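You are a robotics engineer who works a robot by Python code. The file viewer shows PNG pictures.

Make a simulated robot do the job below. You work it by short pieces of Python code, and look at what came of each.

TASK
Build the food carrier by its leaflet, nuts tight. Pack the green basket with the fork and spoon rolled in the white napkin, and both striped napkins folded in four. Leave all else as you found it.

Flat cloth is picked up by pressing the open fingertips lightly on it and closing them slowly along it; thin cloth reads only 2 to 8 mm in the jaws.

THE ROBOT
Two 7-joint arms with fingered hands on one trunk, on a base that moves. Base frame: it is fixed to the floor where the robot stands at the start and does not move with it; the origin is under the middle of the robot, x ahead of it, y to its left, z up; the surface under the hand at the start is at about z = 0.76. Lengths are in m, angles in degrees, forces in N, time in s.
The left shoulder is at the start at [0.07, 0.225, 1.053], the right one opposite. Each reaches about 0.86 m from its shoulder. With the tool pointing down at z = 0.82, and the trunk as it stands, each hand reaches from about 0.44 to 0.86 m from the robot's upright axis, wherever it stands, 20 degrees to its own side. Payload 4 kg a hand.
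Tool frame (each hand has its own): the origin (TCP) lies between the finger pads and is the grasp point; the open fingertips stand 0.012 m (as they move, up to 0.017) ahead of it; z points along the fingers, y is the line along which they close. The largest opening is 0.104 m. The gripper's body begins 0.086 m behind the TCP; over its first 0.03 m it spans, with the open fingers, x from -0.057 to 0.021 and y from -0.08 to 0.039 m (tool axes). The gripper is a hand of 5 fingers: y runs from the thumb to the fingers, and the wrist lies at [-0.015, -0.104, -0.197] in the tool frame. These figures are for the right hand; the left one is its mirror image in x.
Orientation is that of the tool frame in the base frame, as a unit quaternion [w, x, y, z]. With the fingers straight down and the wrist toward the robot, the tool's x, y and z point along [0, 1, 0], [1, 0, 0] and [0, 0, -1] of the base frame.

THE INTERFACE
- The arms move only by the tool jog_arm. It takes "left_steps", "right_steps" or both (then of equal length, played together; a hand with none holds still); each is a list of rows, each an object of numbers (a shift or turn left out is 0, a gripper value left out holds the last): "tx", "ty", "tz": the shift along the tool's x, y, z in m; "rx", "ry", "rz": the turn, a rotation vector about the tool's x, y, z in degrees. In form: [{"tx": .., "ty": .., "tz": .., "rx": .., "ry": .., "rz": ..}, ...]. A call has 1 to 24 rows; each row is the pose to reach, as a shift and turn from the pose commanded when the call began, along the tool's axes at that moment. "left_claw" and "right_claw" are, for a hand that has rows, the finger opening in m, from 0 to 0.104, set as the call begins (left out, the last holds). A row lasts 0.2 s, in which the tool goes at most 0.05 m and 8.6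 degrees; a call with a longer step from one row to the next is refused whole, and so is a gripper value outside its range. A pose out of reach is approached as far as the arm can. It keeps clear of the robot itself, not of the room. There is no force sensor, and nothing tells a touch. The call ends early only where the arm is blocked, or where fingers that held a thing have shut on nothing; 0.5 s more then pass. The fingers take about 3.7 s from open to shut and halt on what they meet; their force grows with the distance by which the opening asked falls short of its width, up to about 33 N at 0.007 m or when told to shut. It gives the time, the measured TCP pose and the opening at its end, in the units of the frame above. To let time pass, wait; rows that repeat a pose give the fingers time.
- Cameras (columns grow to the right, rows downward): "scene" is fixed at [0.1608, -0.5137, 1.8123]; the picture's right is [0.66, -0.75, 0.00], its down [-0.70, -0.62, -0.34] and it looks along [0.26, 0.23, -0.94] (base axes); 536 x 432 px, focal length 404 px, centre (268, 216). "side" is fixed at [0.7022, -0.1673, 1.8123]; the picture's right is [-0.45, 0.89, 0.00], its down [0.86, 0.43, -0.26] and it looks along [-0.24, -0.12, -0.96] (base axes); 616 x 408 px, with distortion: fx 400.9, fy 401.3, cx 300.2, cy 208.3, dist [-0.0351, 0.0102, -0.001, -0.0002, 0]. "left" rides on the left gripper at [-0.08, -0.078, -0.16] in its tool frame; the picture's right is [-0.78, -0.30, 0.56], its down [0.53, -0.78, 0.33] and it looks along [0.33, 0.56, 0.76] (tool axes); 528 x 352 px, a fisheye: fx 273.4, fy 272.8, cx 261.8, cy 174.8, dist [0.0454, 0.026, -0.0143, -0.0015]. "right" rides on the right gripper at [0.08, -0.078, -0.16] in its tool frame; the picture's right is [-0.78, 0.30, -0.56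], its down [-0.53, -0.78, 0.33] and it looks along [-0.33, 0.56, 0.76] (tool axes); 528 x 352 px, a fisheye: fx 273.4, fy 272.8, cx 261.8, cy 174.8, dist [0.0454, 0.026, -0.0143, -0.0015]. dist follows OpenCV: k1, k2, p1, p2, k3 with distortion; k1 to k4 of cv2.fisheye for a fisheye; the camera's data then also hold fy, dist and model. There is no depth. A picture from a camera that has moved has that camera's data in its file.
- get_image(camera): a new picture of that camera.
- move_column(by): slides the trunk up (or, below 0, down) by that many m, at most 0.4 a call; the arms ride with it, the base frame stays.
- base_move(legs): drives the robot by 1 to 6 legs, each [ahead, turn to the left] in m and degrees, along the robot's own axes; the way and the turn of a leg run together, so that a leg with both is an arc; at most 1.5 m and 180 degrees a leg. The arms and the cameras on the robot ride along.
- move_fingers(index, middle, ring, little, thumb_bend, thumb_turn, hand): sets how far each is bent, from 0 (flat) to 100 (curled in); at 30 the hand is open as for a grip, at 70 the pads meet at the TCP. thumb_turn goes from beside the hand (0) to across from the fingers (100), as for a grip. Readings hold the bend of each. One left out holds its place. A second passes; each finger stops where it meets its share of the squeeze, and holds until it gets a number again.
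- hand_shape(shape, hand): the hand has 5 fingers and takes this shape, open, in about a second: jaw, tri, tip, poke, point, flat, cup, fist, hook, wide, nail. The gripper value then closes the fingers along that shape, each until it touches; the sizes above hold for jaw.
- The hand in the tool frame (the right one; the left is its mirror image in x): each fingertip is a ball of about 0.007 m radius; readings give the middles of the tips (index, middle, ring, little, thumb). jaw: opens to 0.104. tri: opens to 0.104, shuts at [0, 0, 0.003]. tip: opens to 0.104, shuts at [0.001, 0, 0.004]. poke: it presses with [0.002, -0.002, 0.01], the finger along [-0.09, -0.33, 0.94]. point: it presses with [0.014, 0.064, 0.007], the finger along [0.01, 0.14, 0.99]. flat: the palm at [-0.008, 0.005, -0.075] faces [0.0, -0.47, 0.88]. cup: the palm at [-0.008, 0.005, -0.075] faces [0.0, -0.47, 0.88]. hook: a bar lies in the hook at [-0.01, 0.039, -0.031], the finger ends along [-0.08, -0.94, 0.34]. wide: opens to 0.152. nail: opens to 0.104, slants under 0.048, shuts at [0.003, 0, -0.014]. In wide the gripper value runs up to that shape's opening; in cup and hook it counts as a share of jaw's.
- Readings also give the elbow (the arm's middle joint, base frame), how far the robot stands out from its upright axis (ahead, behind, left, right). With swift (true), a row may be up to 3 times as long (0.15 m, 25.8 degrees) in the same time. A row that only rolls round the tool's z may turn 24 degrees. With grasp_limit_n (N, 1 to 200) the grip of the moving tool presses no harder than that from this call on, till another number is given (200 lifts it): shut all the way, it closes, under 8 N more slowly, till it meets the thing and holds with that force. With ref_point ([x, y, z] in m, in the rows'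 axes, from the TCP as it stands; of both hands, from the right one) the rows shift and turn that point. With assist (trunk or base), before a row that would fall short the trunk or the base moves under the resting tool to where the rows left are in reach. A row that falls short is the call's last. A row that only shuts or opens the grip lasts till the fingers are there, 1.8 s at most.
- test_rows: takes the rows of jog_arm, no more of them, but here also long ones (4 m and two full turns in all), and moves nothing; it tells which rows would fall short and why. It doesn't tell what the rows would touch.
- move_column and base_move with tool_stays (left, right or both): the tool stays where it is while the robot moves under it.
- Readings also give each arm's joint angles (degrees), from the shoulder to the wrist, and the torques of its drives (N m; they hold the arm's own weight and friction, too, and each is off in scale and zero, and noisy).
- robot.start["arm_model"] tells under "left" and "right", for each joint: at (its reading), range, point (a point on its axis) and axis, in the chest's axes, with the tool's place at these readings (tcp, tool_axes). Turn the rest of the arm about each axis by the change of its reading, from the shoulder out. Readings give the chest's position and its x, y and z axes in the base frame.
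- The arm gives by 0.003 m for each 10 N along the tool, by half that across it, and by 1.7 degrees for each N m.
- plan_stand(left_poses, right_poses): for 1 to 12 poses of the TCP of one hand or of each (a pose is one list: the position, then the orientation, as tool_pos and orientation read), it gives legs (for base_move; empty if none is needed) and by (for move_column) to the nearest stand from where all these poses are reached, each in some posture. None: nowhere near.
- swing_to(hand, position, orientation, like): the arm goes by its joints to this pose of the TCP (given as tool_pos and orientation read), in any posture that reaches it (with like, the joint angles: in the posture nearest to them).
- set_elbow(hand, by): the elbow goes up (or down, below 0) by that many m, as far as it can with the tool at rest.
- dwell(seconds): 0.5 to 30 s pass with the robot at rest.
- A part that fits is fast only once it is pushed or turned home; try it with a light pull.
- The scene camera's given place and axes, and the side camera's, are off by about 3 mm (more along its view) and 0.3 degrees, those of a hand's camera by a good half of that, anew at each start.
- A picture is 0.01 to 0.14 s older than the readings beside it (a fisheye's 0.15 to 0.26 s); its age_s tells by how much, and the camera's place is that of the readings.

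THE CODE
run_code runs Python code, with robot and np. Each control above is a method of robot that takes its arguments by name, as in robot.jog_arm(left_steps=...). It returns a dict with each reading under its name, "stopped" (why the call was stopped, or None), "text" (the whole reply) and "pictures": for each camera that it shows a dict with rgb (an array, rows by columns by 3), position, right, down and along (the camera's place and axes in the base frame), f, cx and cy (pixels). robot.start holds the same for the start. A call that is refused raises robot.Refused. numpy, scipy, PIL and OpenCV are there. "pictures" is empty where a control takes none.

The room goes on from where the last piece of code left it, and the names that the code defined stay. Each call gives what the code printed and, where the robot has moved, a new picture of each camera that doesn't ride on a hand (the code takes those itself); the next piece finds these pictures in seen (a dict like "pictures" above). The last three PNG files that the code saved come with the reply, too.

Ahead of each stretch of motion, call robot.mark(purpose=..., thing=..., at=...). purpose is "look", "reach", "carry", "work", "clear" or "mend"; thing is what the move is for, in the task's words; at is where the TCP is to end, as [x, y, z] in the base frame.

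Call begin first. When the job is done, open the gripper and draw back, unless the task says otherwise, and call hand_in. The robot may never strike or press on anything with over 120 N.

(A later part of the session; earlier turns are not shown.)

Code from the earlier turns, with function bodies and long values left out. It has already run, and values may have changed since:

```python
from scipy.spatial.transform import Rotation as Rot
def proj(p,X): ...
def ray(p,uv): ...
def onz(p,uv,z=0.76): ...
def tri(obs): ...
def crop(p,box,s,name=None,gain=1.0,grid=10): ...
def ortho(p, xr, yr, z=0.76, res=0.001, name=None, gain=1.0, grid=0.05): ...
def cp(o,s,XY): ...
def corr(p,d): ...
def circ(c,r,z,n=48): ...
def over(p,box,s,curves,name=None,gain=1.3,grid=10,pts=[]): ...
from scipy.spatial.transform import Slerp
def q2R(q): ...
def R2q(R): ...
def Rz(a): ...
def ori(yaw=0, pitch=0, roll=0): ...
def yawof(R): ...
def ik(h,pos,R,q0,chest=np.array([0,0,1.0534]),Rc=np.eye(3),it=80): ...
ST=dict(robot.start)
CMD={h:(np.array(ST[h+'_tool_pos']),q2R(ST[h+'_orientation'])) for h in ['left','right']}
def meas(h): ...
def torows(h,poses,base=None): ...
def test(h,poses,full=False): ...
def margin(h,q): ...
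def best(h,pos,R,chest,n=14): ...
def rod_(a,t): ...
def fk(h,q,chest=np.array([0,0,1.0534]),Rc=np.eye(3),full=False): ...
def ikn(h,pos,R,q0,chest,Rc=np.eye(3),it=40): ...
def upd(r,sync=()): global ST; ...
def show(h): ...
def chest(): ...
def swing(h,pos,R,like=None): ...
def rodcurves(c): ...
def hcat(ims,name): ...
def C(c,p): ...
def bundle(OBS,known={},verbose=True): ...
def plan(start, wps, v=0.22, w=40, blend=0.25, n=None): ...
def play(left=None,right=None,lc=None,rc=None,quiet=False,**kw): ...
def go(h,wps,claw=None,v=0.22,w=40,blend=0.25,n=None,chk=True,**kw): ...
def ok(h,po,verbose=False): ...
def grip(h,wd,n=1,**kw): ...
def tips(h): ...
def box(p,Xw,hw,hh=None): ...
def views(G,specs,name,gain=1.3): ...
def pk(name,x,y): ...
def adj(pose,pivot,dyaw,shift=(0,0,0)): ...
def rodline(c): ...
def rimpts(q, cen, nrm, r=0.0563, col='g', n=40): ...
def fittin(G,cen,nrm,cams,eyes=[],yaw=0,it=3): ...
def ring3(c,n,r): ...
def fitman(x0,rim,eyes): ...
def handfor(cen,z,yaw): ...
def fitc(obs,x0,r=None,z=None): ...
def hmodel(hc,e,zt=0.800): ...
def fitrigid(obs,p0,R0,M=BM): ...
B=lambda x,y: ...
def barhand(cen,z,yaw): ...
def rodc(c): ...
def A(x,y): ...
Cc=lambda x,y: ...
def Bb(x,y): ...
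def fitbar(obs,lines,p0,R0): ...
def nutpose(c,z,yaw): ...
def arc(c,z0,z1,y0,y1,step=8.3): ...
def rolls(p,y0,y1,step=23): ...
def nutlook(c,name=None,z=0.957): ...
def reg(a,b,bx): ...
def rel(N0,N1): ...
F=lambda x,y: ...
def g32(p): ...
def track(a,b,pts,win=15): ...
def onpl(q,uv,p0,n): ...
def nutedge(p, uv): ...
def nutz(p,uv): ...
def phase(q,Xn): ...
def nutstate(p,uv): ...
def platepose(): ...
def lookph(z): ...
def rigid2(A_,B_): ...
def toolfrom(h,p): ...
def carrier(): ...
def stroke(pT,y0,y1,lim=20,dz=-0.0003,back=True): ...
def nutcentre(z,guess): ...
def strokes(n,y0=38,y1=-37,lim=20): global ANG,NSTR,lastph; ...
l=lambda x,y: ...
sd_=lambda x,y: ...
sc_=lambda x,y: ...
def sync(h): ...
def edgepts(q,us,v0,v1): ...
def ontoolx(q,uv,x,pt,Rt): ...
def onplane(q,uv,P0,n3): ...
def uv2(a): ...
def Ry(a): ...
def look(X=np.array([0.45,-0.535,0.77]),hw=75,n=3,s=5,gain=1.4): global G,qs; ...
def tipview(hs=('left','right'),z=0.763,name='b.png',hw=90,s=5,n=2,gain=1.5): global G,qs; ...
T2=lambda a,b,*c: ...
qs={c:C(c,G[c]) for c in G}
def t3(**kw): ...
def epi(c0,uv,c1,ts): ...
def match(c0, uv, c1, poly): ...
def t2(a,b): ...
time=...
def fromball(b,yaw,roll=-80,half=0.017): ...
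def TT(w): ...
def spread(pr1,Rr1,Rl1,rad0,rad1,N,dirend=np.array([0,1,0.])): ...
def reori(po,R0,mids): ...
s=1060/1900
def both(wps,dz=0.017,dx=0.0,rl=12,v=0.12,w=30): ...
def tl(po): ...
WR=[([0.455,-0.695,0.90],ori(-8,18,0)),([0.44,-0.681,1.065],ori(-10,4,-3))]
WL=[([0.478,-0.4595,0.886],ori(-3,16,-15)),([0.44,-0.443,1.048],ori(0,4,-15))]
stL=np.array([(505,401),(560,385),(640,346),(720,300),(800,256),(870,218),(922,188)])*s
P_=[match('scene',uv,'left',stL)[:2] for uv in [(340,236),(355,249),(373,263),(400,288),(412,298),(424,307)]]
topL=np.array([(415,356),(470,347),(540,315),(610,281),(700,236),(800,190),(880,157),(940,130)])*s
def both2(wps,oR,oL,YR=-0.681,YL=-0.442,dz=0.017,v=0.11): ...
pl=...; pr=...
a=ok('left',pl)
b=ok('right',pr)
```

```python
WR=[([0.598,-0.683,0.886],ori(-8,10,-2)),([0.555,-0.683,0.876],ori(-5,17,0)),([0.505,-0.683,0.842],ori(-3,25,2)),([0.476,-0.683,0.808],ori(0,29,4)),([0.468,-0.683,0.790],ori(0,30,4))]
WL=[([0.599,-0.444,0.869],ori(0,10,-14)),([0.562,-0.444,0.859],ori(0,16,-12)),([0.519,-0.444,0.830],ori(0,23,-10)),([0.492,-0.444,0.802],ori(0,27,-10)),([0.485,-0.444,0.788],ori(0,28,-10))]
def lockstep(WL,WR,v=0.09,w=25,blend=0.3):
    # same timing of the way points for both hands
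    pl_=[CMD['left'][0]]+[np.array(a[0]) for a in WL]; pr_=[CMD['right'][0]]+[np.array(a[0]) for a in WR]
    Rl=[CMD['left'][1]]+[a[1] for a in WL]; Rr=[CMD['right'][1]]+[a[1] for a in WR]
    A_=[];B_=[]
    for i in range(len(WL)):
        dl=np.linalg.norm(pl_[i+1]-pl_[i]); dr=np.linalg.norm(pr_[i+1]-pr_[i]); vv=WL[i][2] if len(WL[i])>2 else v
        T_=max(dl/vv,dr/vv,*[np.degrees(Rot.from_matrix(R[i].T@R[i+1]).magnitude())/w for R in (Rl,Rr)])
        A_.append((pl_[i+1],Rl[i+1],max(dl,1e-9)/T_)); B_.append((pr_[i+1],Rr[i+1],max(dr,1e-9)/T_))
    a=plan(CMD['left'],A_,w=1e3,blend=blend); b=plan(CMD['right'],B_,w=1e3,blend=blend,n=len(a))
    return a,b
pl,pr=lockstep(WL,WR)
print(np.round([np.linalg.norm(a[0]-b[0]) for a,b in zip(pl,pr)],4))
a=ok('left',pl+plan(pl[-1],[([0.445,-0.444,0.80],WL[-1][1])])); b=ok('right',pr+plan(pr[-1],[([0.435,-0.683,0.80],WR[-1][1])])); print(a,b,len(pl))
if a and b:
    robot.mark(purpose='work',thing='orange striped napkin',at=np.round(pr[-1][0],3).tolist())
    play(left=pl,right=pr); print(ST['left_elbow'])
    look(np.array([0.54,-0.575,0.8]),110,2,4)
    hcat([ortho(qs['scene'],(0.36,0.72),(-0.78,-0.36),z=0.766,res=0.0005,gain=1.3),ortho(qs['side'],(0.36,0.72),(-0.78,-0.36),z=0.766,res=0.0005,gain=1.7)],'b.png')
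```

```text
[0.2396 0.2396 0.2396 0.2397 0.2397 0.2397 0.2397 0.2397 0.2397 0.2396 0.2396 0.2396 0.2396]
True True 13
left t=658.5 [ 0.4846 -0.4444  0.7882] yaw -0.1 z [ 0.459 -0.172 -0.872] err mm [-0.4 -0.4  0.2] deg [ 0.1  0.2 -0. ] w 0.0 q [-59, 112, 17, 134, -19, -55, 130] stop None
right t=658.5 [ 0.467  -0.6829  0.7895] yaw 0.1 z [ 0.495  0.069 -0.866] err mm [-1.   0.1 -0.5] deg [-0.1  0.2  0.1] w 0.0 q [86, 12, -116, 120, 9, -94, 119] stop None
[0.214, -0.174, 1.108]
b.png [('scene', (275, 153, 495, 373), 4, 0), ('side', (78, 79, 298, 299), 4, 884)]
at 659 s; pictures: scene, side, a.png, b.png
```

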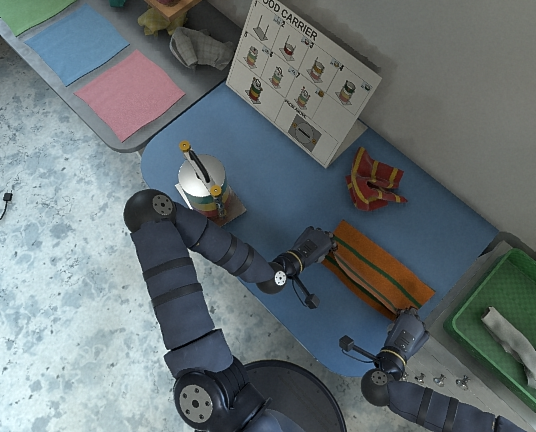

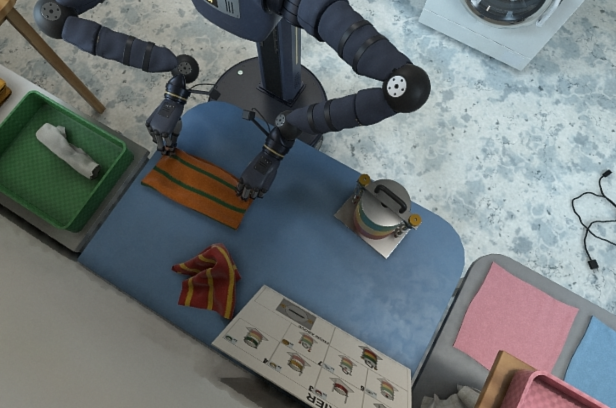

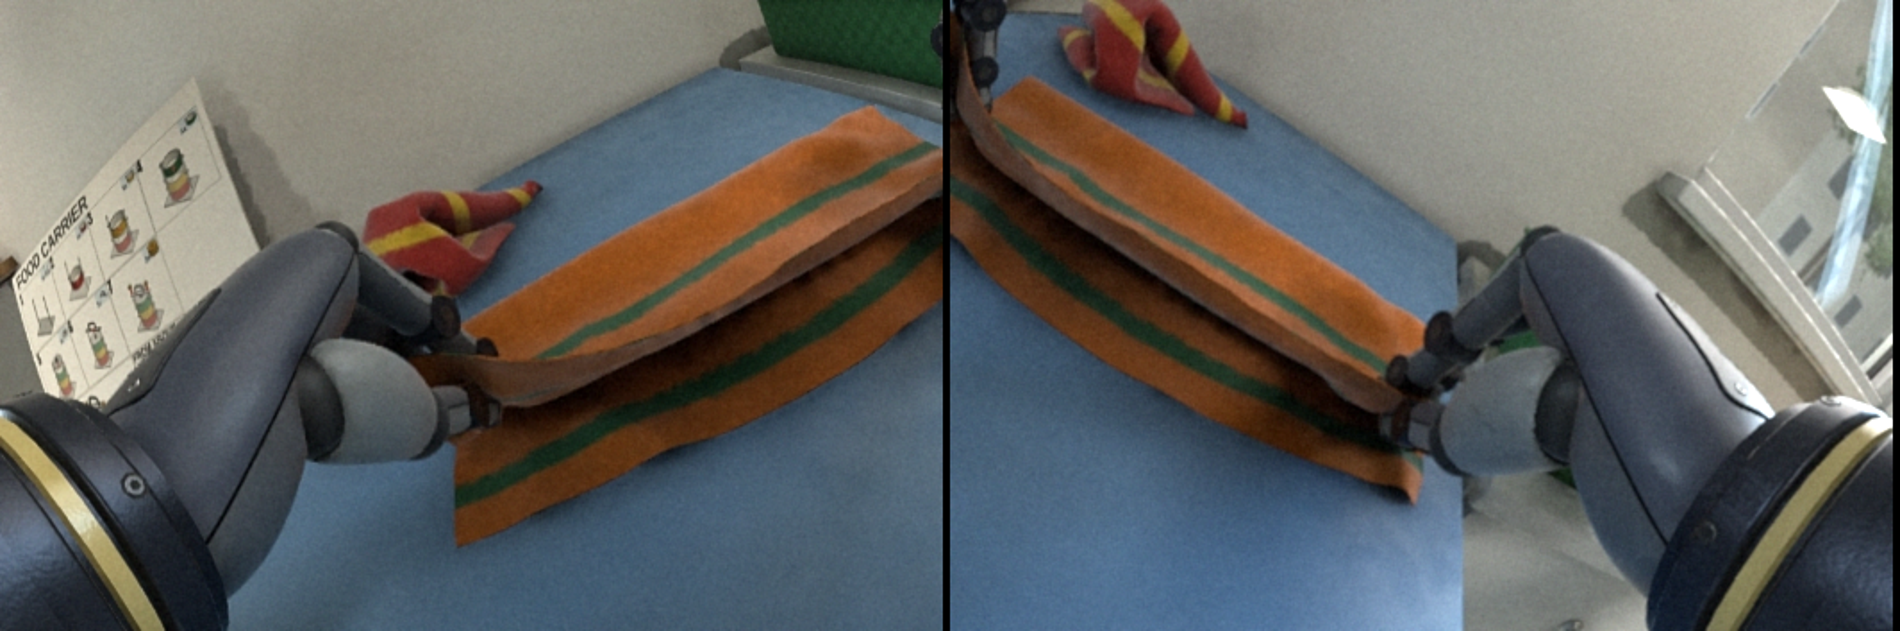

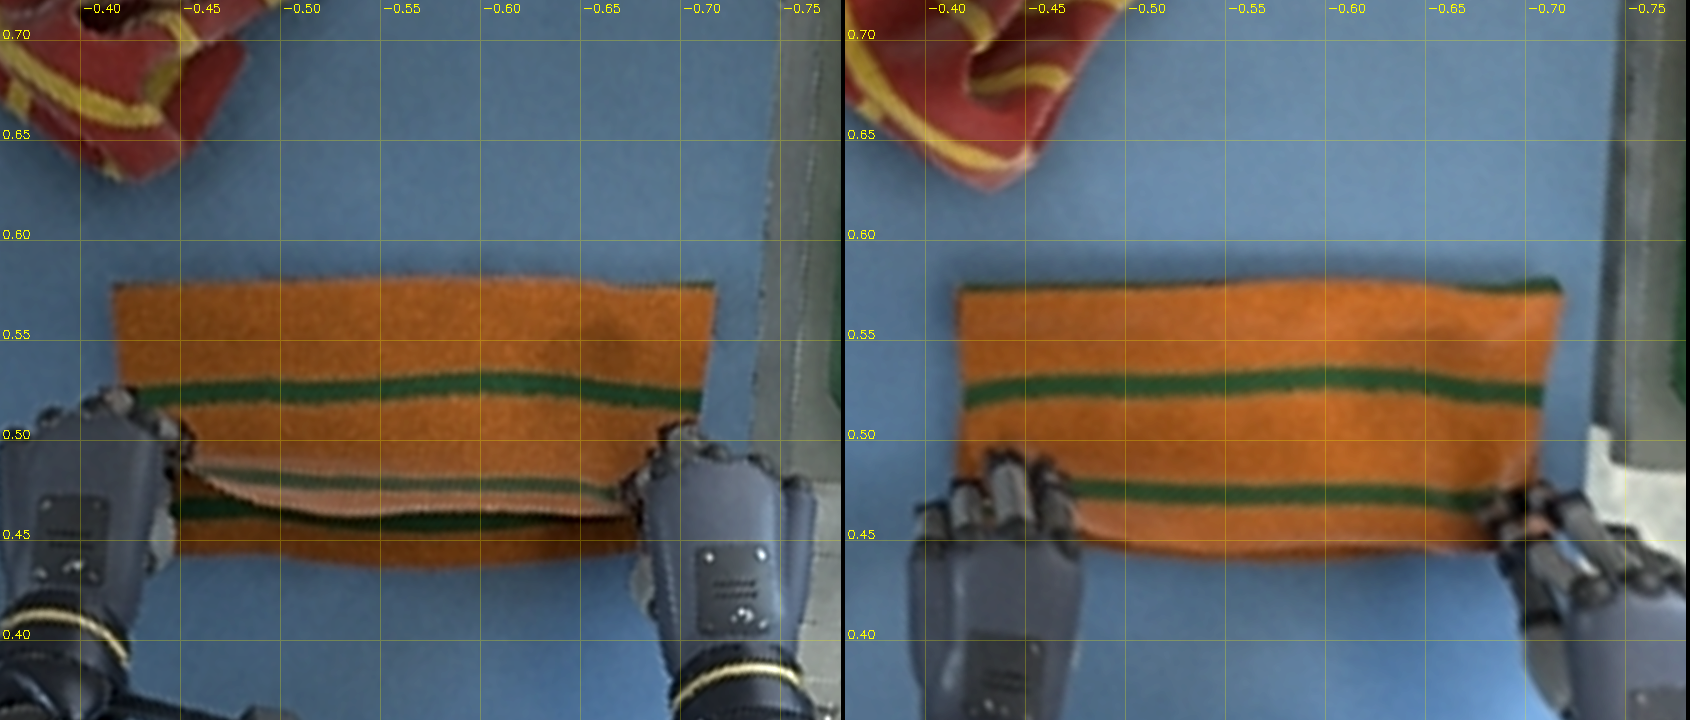

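```python
Rr=CMD['right'][1]; Rl=CMD['left'][1]
pl,pr=lockstep([([0.491,-0.444,0.785],Rl)],[([0.474,-0.683,0.786],Rr)],v=0.05,blend=0.15)
pl2=[pl[-1]]*3+plan(pl[-1],[([0.478,-0.444,0.789],Rl,0.04),([0.445,-0.444,0.803],Rl,0.07),([0.445,-0.41,0.90],ori(0,15,-10),0.15)])
pr2=[pr[-1]]*3+plan(pr[-1],[([0.462,-0.683,0.790],Rr,0.04),([0.434,-0.683,0.802],Rr,0.06),([0.44,-0.70,0.89],ori(20,12,4),0.15)],n=len(pl2)-3)
a=ok('left',pl+pl2); b=ok('right',pr+pr2); print(a,b)
if a and b:
    robot.mark(purpose='work',thing='orange striped napkin',at=[0.474,-0.683,0.786])
    play(left=pl,right=pr,quiet=True)
    robot.mark(purpose='clear',thing='orange striped napkin',at=[0.44,-0.70,0.89])
    play(left=pl2,right=pr2,lc=0.02,rc=0.02); print(ST['left_elbow'])
    look(np.array([0.54,-0.575,0.8]),110,3,4)
    hcat([ortho(qs['scene'],(0.36,0.72),(-0.78,-0.36),z=0.766,res=0.0005,gain=1.3),ortho(qs['side'],(0.36,0.72),(-0.78,-0.36),z=0.766,res=0.0005,gain=1.7)],'b.png')
```

```text
True True
left t=663.3 [ 0.4447 -0.41    0.9002] yaw -0.0 z [ 0.252 -0.173 -0.952] err mm [-0.3  0.   0.2] deg [ 0.   0.1 -0. ] w 0.0205 q [-3, 133, -19, 141, 10, -26, 131] stop None
right t=663.3 [ 0.439  -0.6995  0.8902] yaw 20.0 z [ 0.165  0.137 -0.977] err mm [-1.   0.5  0.2] deg [0.  0.3 0. ] w 0.0198 q [105, 29, -104, 128, 46, -65, 91] stop None
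[0.119, -0.224, 1.275]
b.png [('scene', (275, 153, 495, 373), 4, 0), ('side', (78, 79, 298, 299), 4, 884)]
at 663 s; pictures: scene, side, a.png, b.png
```

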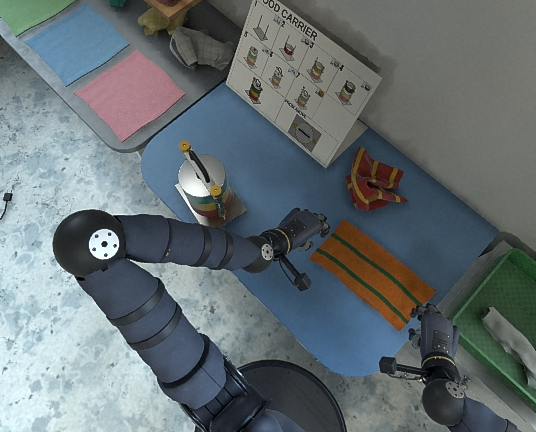

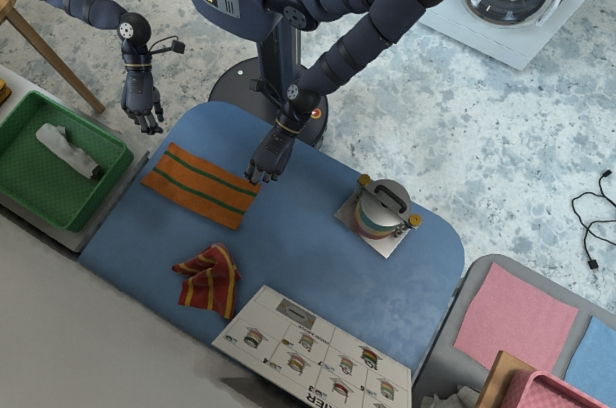

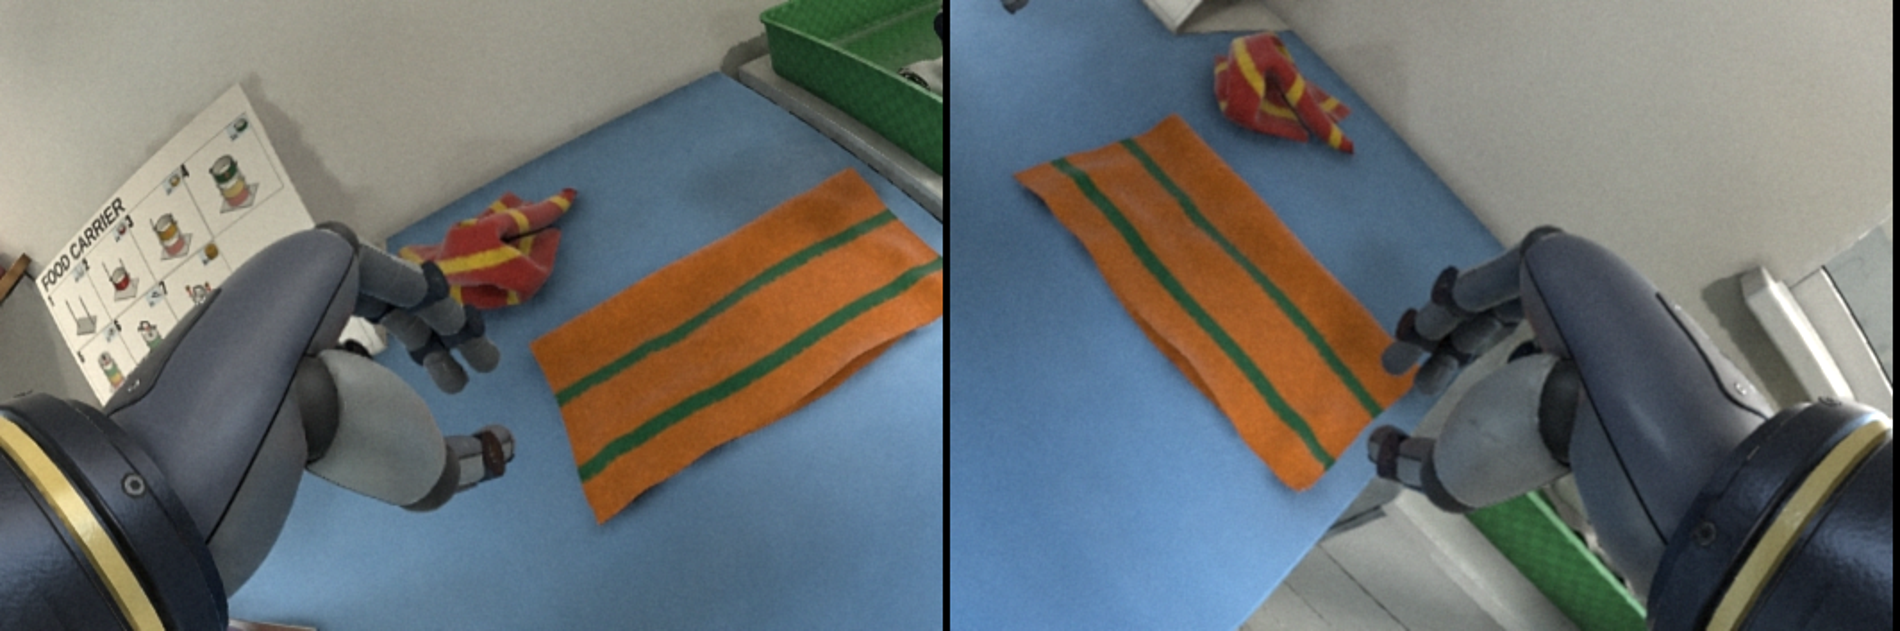

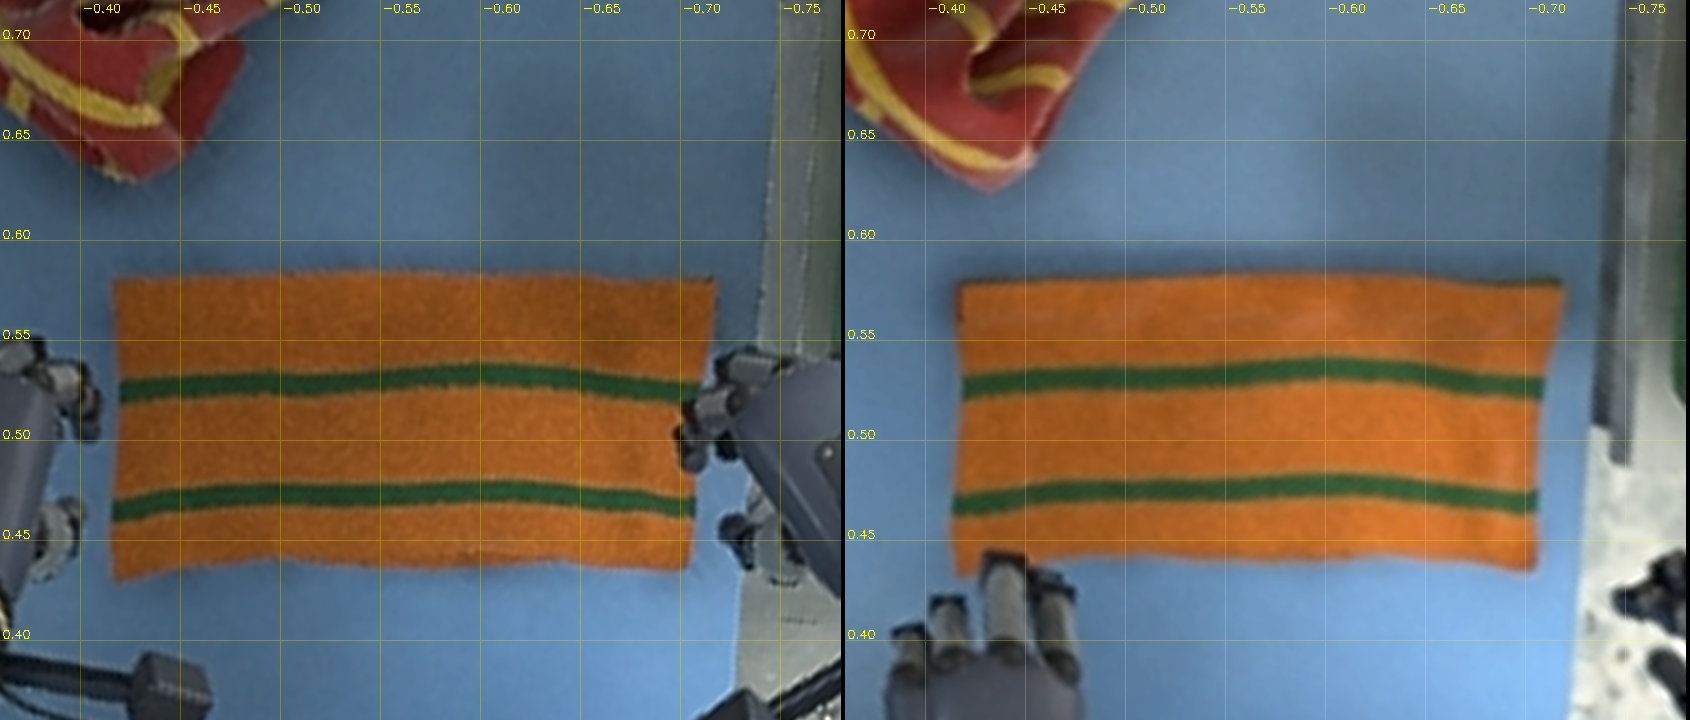

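```python
hcat([ortho(qs['side'],(0.46,0.82),(-1.16,-0.74),z=0.765,res=0.0005,gain=1.7,grid=0.025),ortho(qs['scene'],(0.46,0.82),(-1.16,-0.74),z=0.765,res=0.0005,gain=1.3,grid=0.025)],'a.png')
hcat([ortho(qs['side'],(0.46,0.82),(-1.16,-0.74),z=0.828,res=0.0005,gain=1.7,grid=0.025),ortho(qs['scene'],(0.46,0.82),(-1.16,-0.74),z=0.828,res=0.0005,gain=1.3,grid=0.025)],'b.png')
```

```text
at 663 s; pictures: a.png, b.png
```

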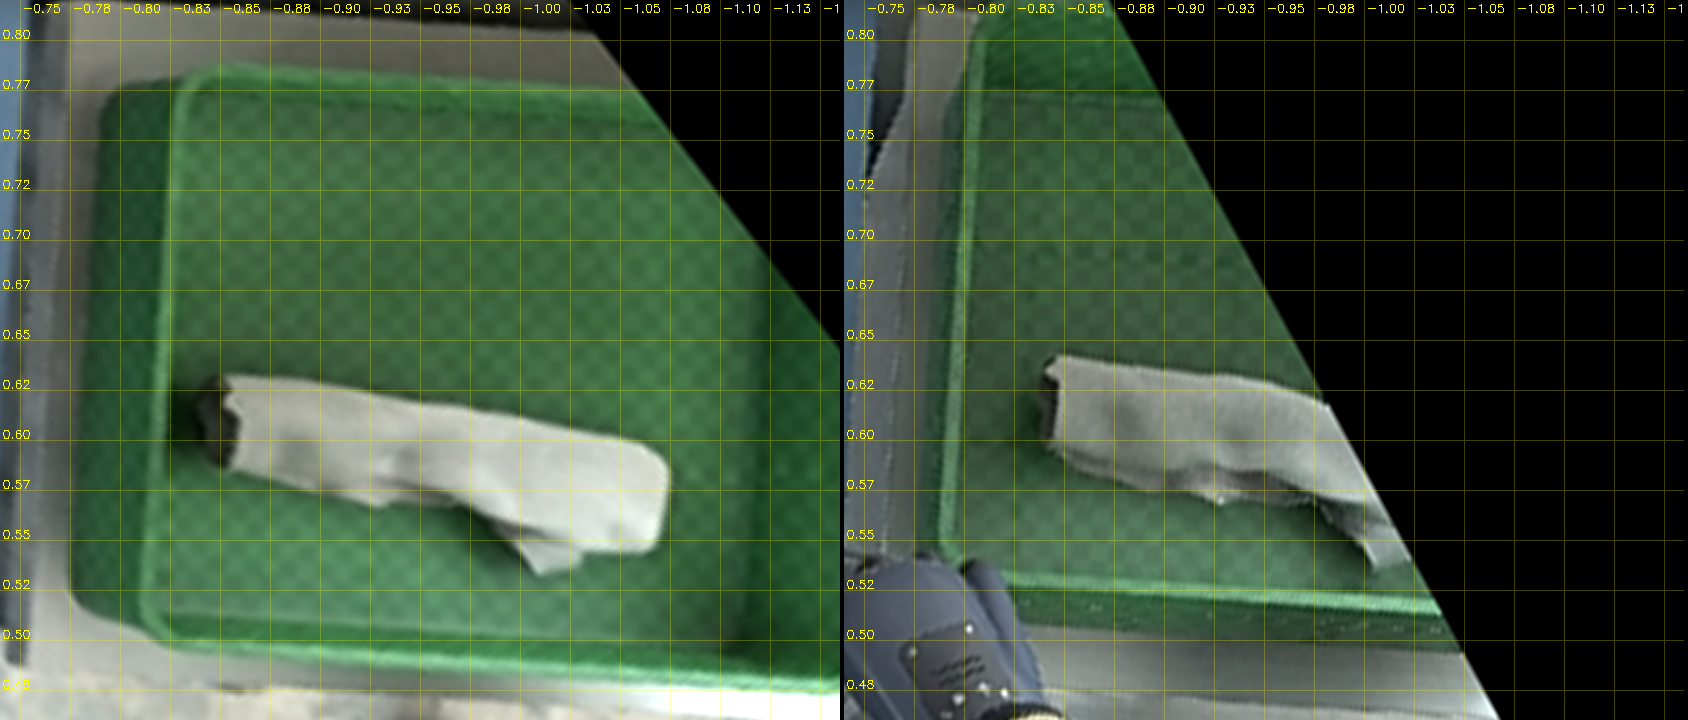

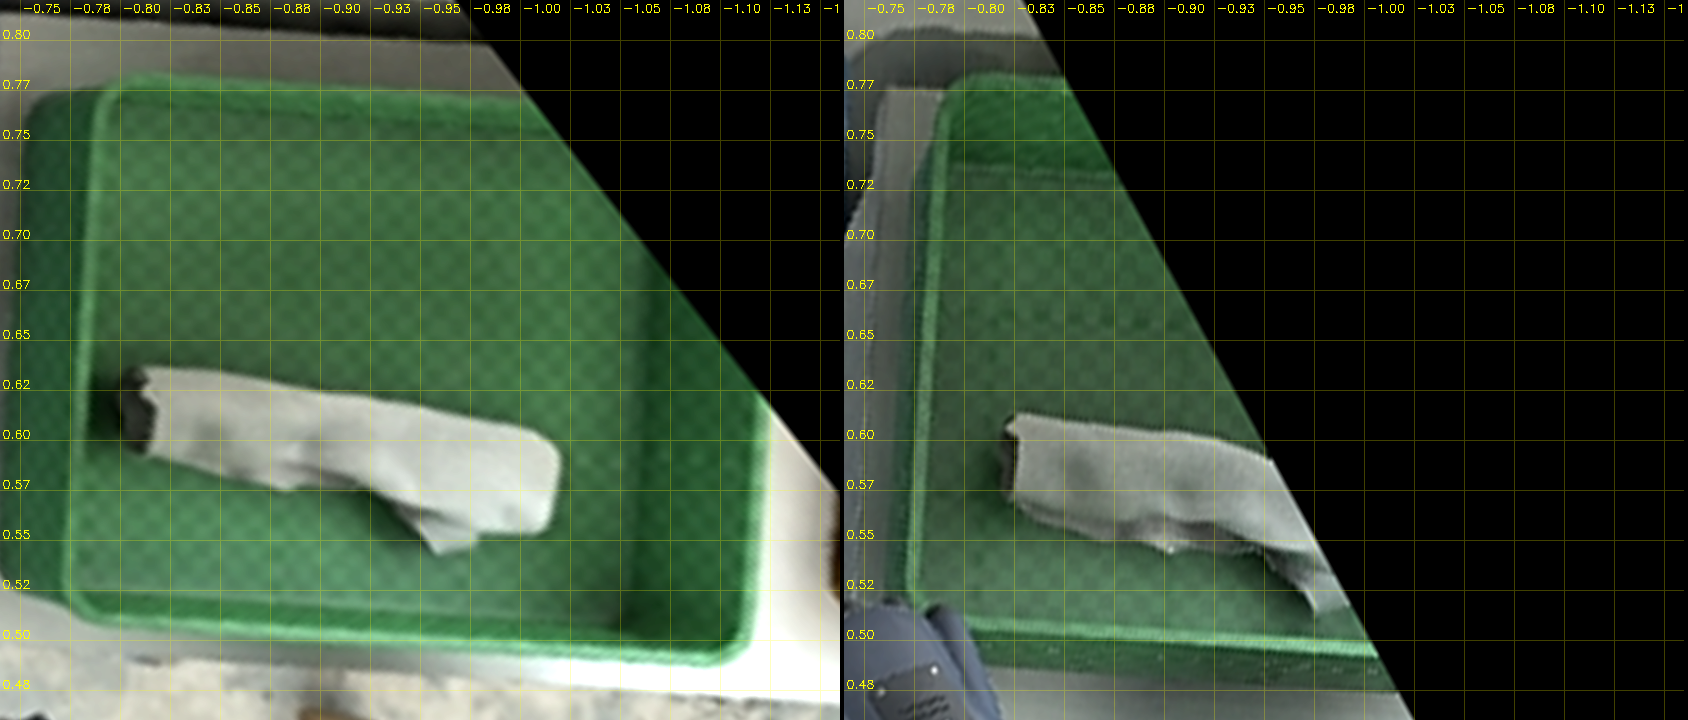

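```python
PC=np.array([0.510,-0.563,0.772])
def tr(h,wps):
    po=[]
    st=CMD[h]
    for w_ in wps:
        ang=np.degrees(Rot.from_matrix(st[1].T@w_[1]).magnitude()); k=1+int(ang>45)
        sl=Slerp([0,1],Rot.from_matrix([st[1],w_[1]]))
        for i in range(1,k+1): po.append((st[0]+(np.array(w_[0])-st[0])*i/k,sl(i/k).as_matrix()))
        st=(np.array(w_[0],float),w_[1])
    return robot.test_rows(**{h+'_steps':torows(h,po)})['text'].split('\n')[0][:230]
for lean in (4,8,12):
    wps=[(PC+[0,0,0.04],ori(90,1)),(PC,ori(90,1)),(PC+[0,0,0.2],ori(90,1)),([0.56,-0.72,0.98],ori(30,5,0)),([0.62,-0.88,0.98],ori(-35,8,lean/2)),([0.68,-1.03,0.97],ori(-95,5,lean)),([0.678,-1.08,0.89],ori(-95,0,lean)),([0.684,-1.02,0.83],ori(-95,10,lean)),([0.688,-0.975,0.787],ori(-95,25,lean)),([0.69,-0.93,0.80],ori(-95,25,lean)),([0.66,-0.90,0.92],ori(-80,15,lean))]
    print(lean,tr('right',wps))
print({k:v for k,v in ST.items() if 'stands' in k or 'base' in k})
```

```text
4 right hand would fall short: row 13, 14, 15 (row 13: joint 4 at its end (1 is at the shoulder); short by 0.052 m and 15.0 degrees; another posture of the arm reaches the last pose; with assist the robot looks for a place from whic
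8 right hand would fall short: row 13, 14 (row 13: the arm is stretched; short by 0.025 m and 7.0 degrees; another posture of the arm reaches the last pose; with assist the robot looks for a place from which the rows are in reach)
12 right hand would fall short: row 13, 14 (row 13: the arm is stretched; short by 0.004 m and 1.0 degrees; another posture of the arm reaches the last pose; with assist the robot looks for a place from which the rows are in reach)
{'stands out': [0.51, 0.27, 0.55, 0.43]}
at 663 s; pictures: scene, side
```

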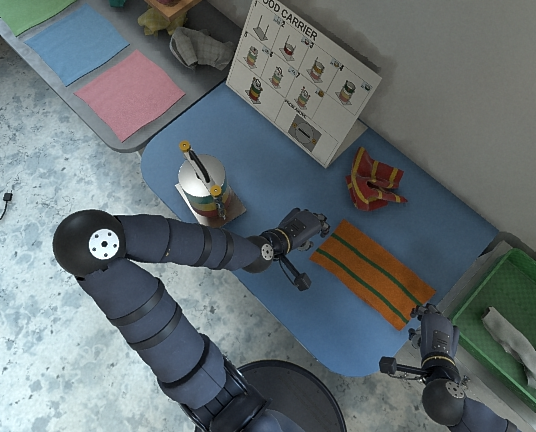

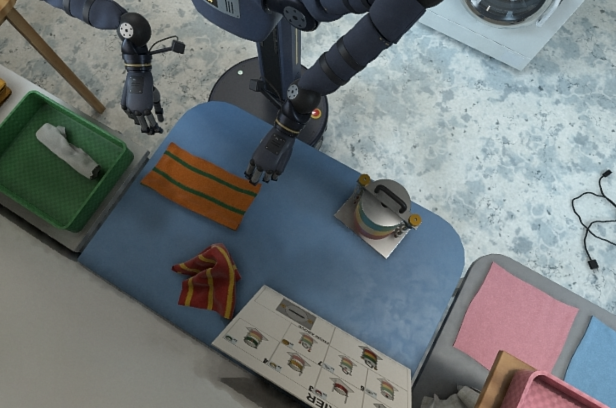

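```python
robot.mark(purpose='reach',thing='orange striped napkin',at=PC.tolist())
r=upd(robot.base_move(legs=[[0.04,0]]),['left','right']); sync('left'); sync('right'); print(r['text'][:400]); print(ST['chest position'])
for lean in (4,7,10):
    wps=[(PC+[0,0,0.04],ori(90,1)),(PC,ori(90,1)),(PC+[0,0,0.2],ori(90,1)),([0.56,-0.72,0.98],ori(30,5,0)),([0.62,-0.88,0.98],ori(-35,8,lean/2)),([0.68,-1.03,0.97],ori(-95,5,lean)),([0.678,-1.08,0.89],ori(-95,0,lean)),([0.684,-1.02,0.83],ori(-95,10,lean)),([0.688,-0.975,0.787],ori(-95,25,lean)),([0.69,-0.93,0.80],ori(-95,25,lean)),([0.66,-0.90,0.92],ori(-80,15,lean))]
    print(lean,tr('right',wps))
go('right',[(PC+[0,-0.02,0.05],ori(82,2)),(PC+[0,0,0.014],ori(90,0.9),0.12)],claw=0.056,w=40)
print(np.round(tips('right'),4))
tipview(('right',),z=0.763,hw=130,s=4)
```

```text
clock: 664.8
left_tool_pos: [0.483, -0.4135, 0.9006]
left_orientation: [0.153, 0.706, 0.69, 0.031]
left_width: 0.0205
left_shape: tri
left_bend: [62.0, 63.0, 95.0, 96.0, 63.0, 100.0]
left_fingertips: [[-0.0089, 0.0163, 0.0037], [0.0091, 0.0164, 0.0046], [0.0253, -0.0067, -0.0562], [0.037, -0.0079, -0.0616], [0.0006, -0.0183, 0.0027]]
left_joint angles: [-3.2, 132.9, -18.7, 141.4, 10.0, -26.0, 130.
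[0.0171, -0.6876, 1.0561]
4 every row is in reach
7 every row is in reach
10 every row is in reach
right t=667.5 [ 0.5101 -0.5638  0.7852] yaw 89.9 z [-0.006  0.016 -1.   ] err mm [ 0.1 -0.8 -0.8] deg [ 0.   0.3 -0.1] w 0.0554 q [89, 4, -102, 77, 111, -43, -31] stop None
[[ 0.5008 -0.5284  0.7819]
 [ 0.5197 -0.5288  0.781 ]
 [ 0.5353 -0.5716  0.8397]
 [ 0.5471 -0.5723  0.8469]
 [ 0.5106 -0.5999  0.7815]]
b.png [('right', (124, 92, 384, 352), 4, 0)]
at 667 s; pictures: scene, side, b.png
```

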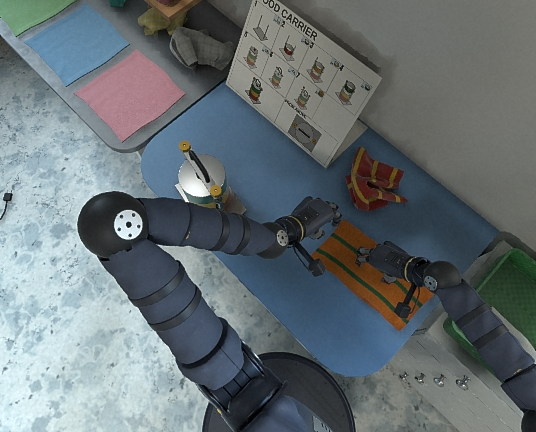

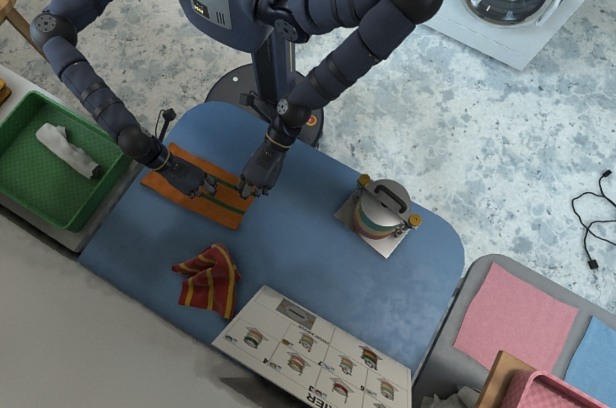

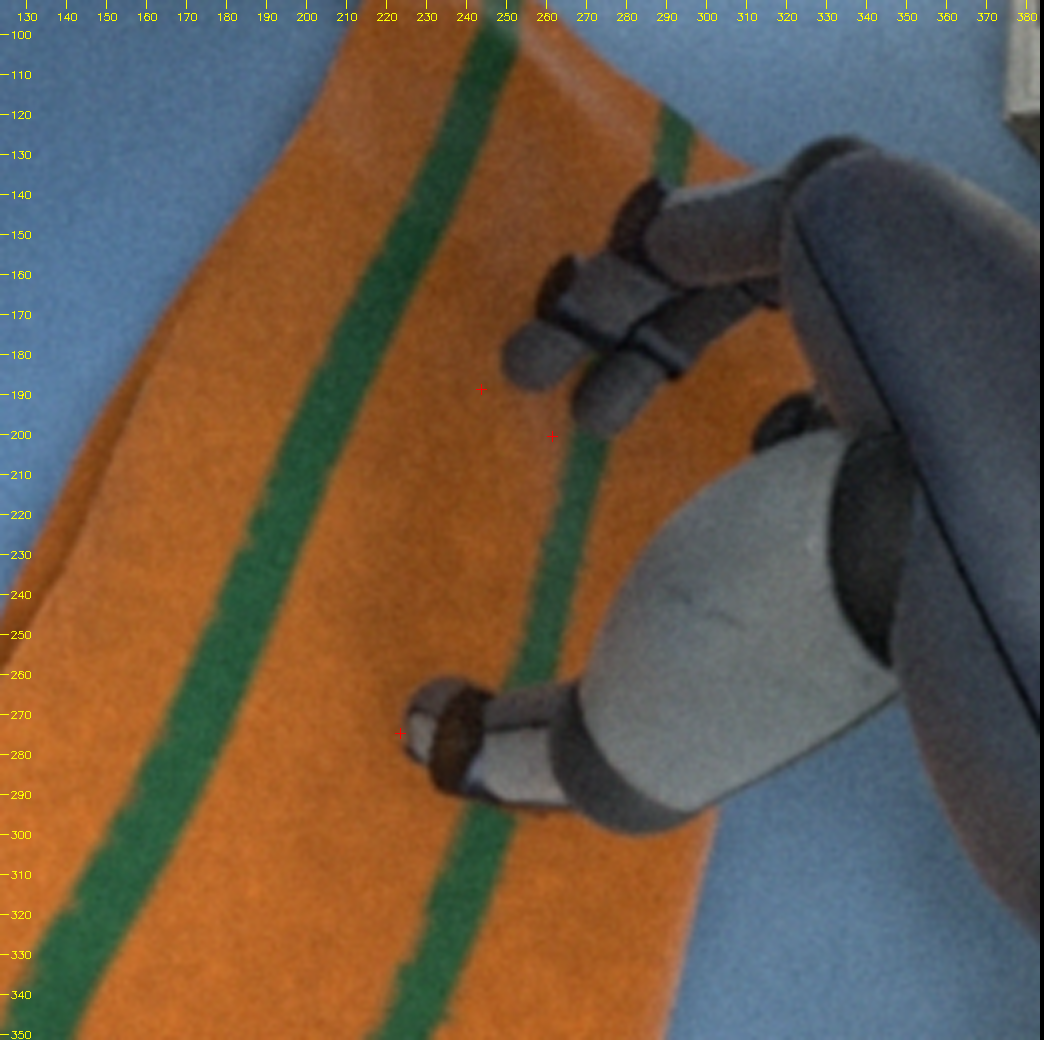

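```python
R90=ori(90,0.9)
P0=np.array([0.510,-0.5622,0.7725])
go('right',[(P0,R90,0.03)]); print(np.round(tips('right')[[0,1,4]],4),np.round(np.array(ST['right_fingertips'])[[0,1,4]],4))
robot.mark(purpose='work',thing='orange striped napkin',at=(P0+[0,0.01,0]).tolist())
po=[(P0+np.array([0,0.010,0])*min(1,(k+1)/8),R90) for k in range(11)]
play(right=po,rc=0.0,grasp_limit_n=4); print(np.round(np.array(ST['right_fingertips'])[[0,1,4]],4))
look(np.array([0.51,-0.563,0.78]),85,2,5)
```

```text
right t=668.6 [ 0.5106 -0.5626  0.7728] yaw 89.8 z [-0.004  0.016 -1.   ] err mm [ 0.6 -0.4  0.3] deg [ 0.   0.2 -0.2] w 0.0556 q [88, 3, -103, 77, 110, -43, -31] stop None
[[ 0.5014 -0.5272  0.7695]
 [ 0.5203 -0.5277  0.7686]
 [ 0.5107 -0.6     0.7694]] [[ 0.0093  0.0353  0.0039]
 [-0.0096  0.0349  0.0047]
 [-0.0003 -0.0374  0.0028]]
right t=671.3 [ 0.51   -0.5526  0.7738] yaw 89.8 z [-0.006  0.016 -1.   ] err mm [ 0.  -0.4  1.3] deg [ 0.   0.3 -0.2] w 0.0 q [88, 2, -102, 75, 110, -43, -31] stop None
[[ 0.0084  0.0008  0.0044]
 [-0.0074  0.003   0.0033]
 [ 0.0001 -0.0113  0.0041]]
b.png [('scene', (287, 186, 457, 356), 5, 0), ('side', (115, 99, 285, 269), 5, 854)]
at 672 s; pictures: scene, side, a.png, b.png
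```

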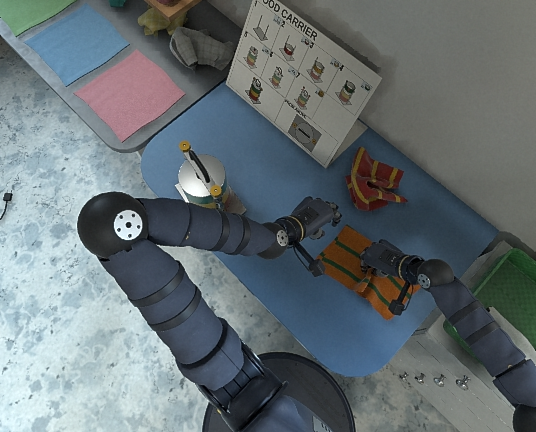

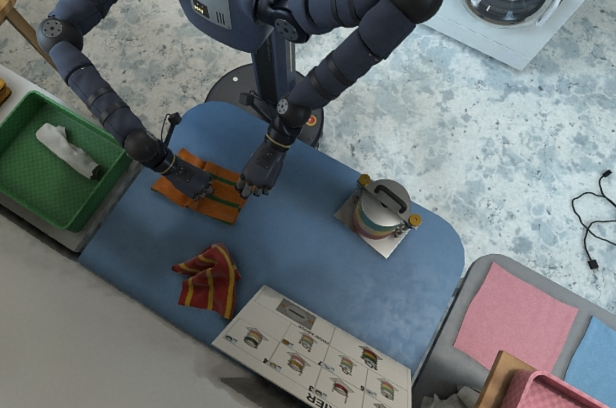

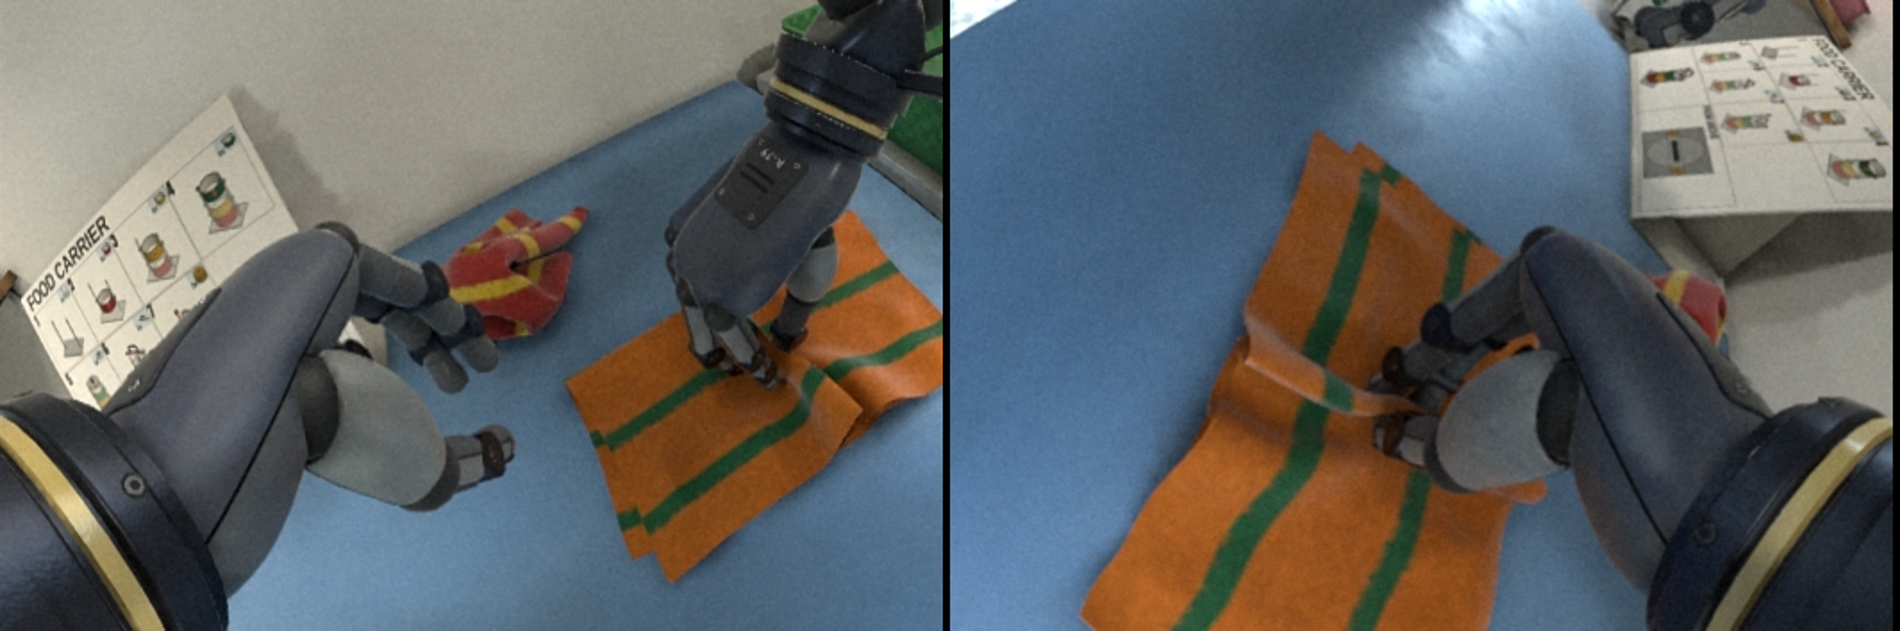

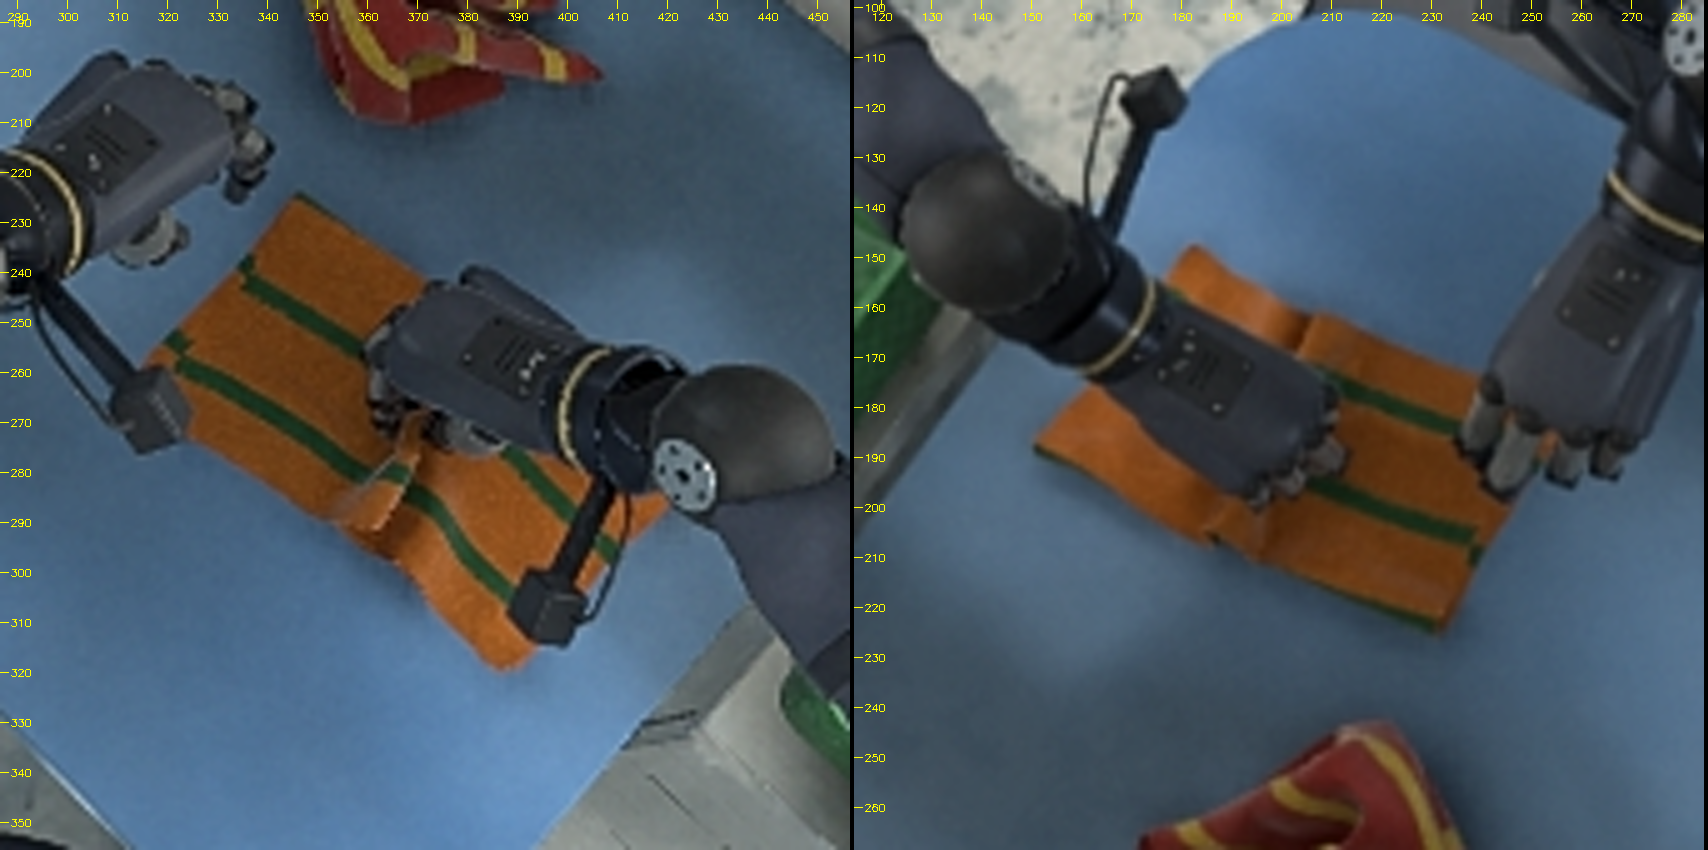

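```python
look(np.array([0.51,-0.563,0.78]),85,4,5)
hcat([crop(qs['left'],(400,160,528,280),7,None,1.7,10),crop(qs['right'],(130,160,290,280),7,None,1.7,10)],'a.png')
hcat([ortho(qs['scene'],(0.40,0.62),(-0.74,-0.38),z=0.765,res=0.0004,gain=1.3,grid=0.025),ortho(qs['side'],(0.40,0.62),(-0.74,-0.38),z=0.765,res=0.0004,gain=1.7,grid=0.025)],'b.png')
```

```text
b.png [('scene', (287, 186, 457, 356), 5, 0), ('side', (115, 99, 285, 269), 5, 854)]
at 672 s; pictures: b.png
```

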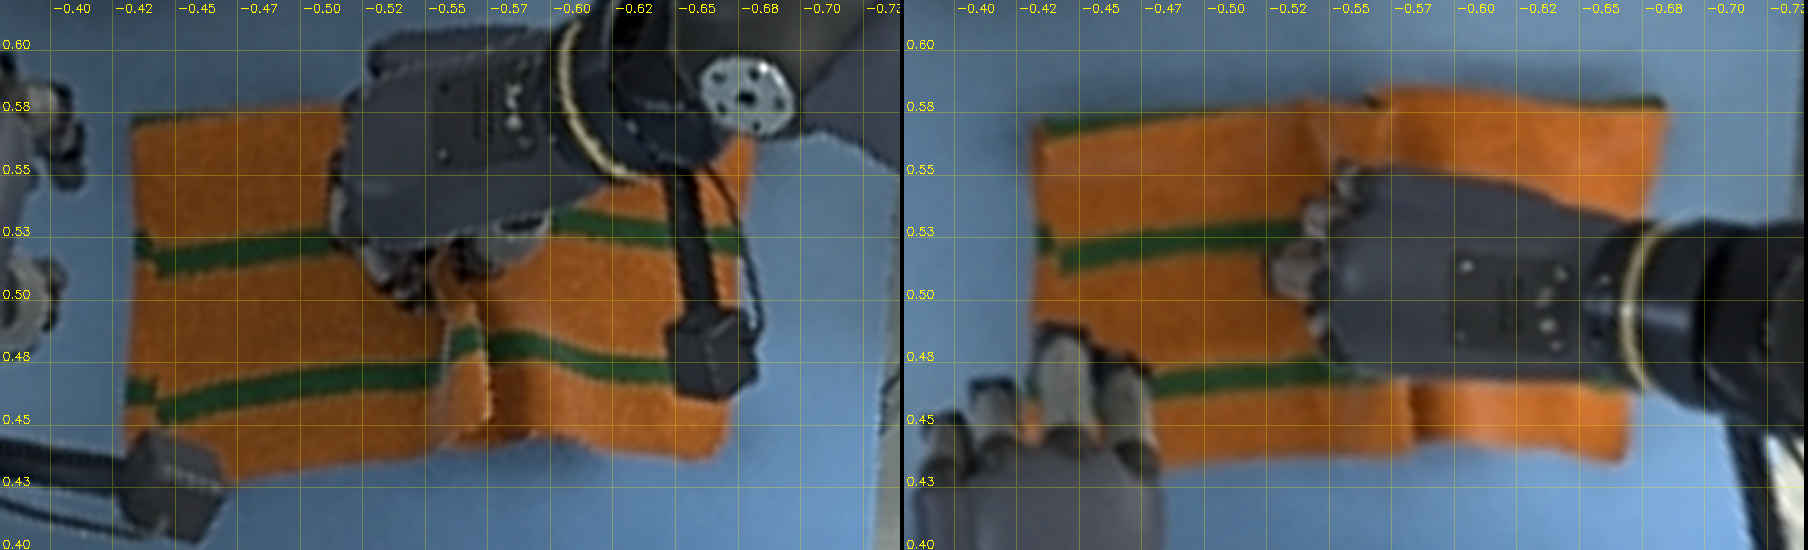

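```python
hcat([crop(qs['left'],(410,170,528,270),8,None,1.7,10),crop(qs['right'],(130,160,270,260),7,None,1.7,10)],'a.png')
print([np.round(onz(qs['right'],uv,0.763),3) for uv in [((1085-950)*s,612*s),((1317-950)*s,131*s),((1359-950)*s,142*s),((1210-950)*s,410*s),((1246-950)*s,340*s)]])
```

```text
[array([ 0.438, -0.666,  0.763]), array([ 0.42 , -0.445,  0.763]), array([ 0.441, -0.433,  0.763]), array([ 0.445, -0.588,  0.763]), array([ 0.445, -0.558,  0.763])]
at 672 s; pictures: a.png
```

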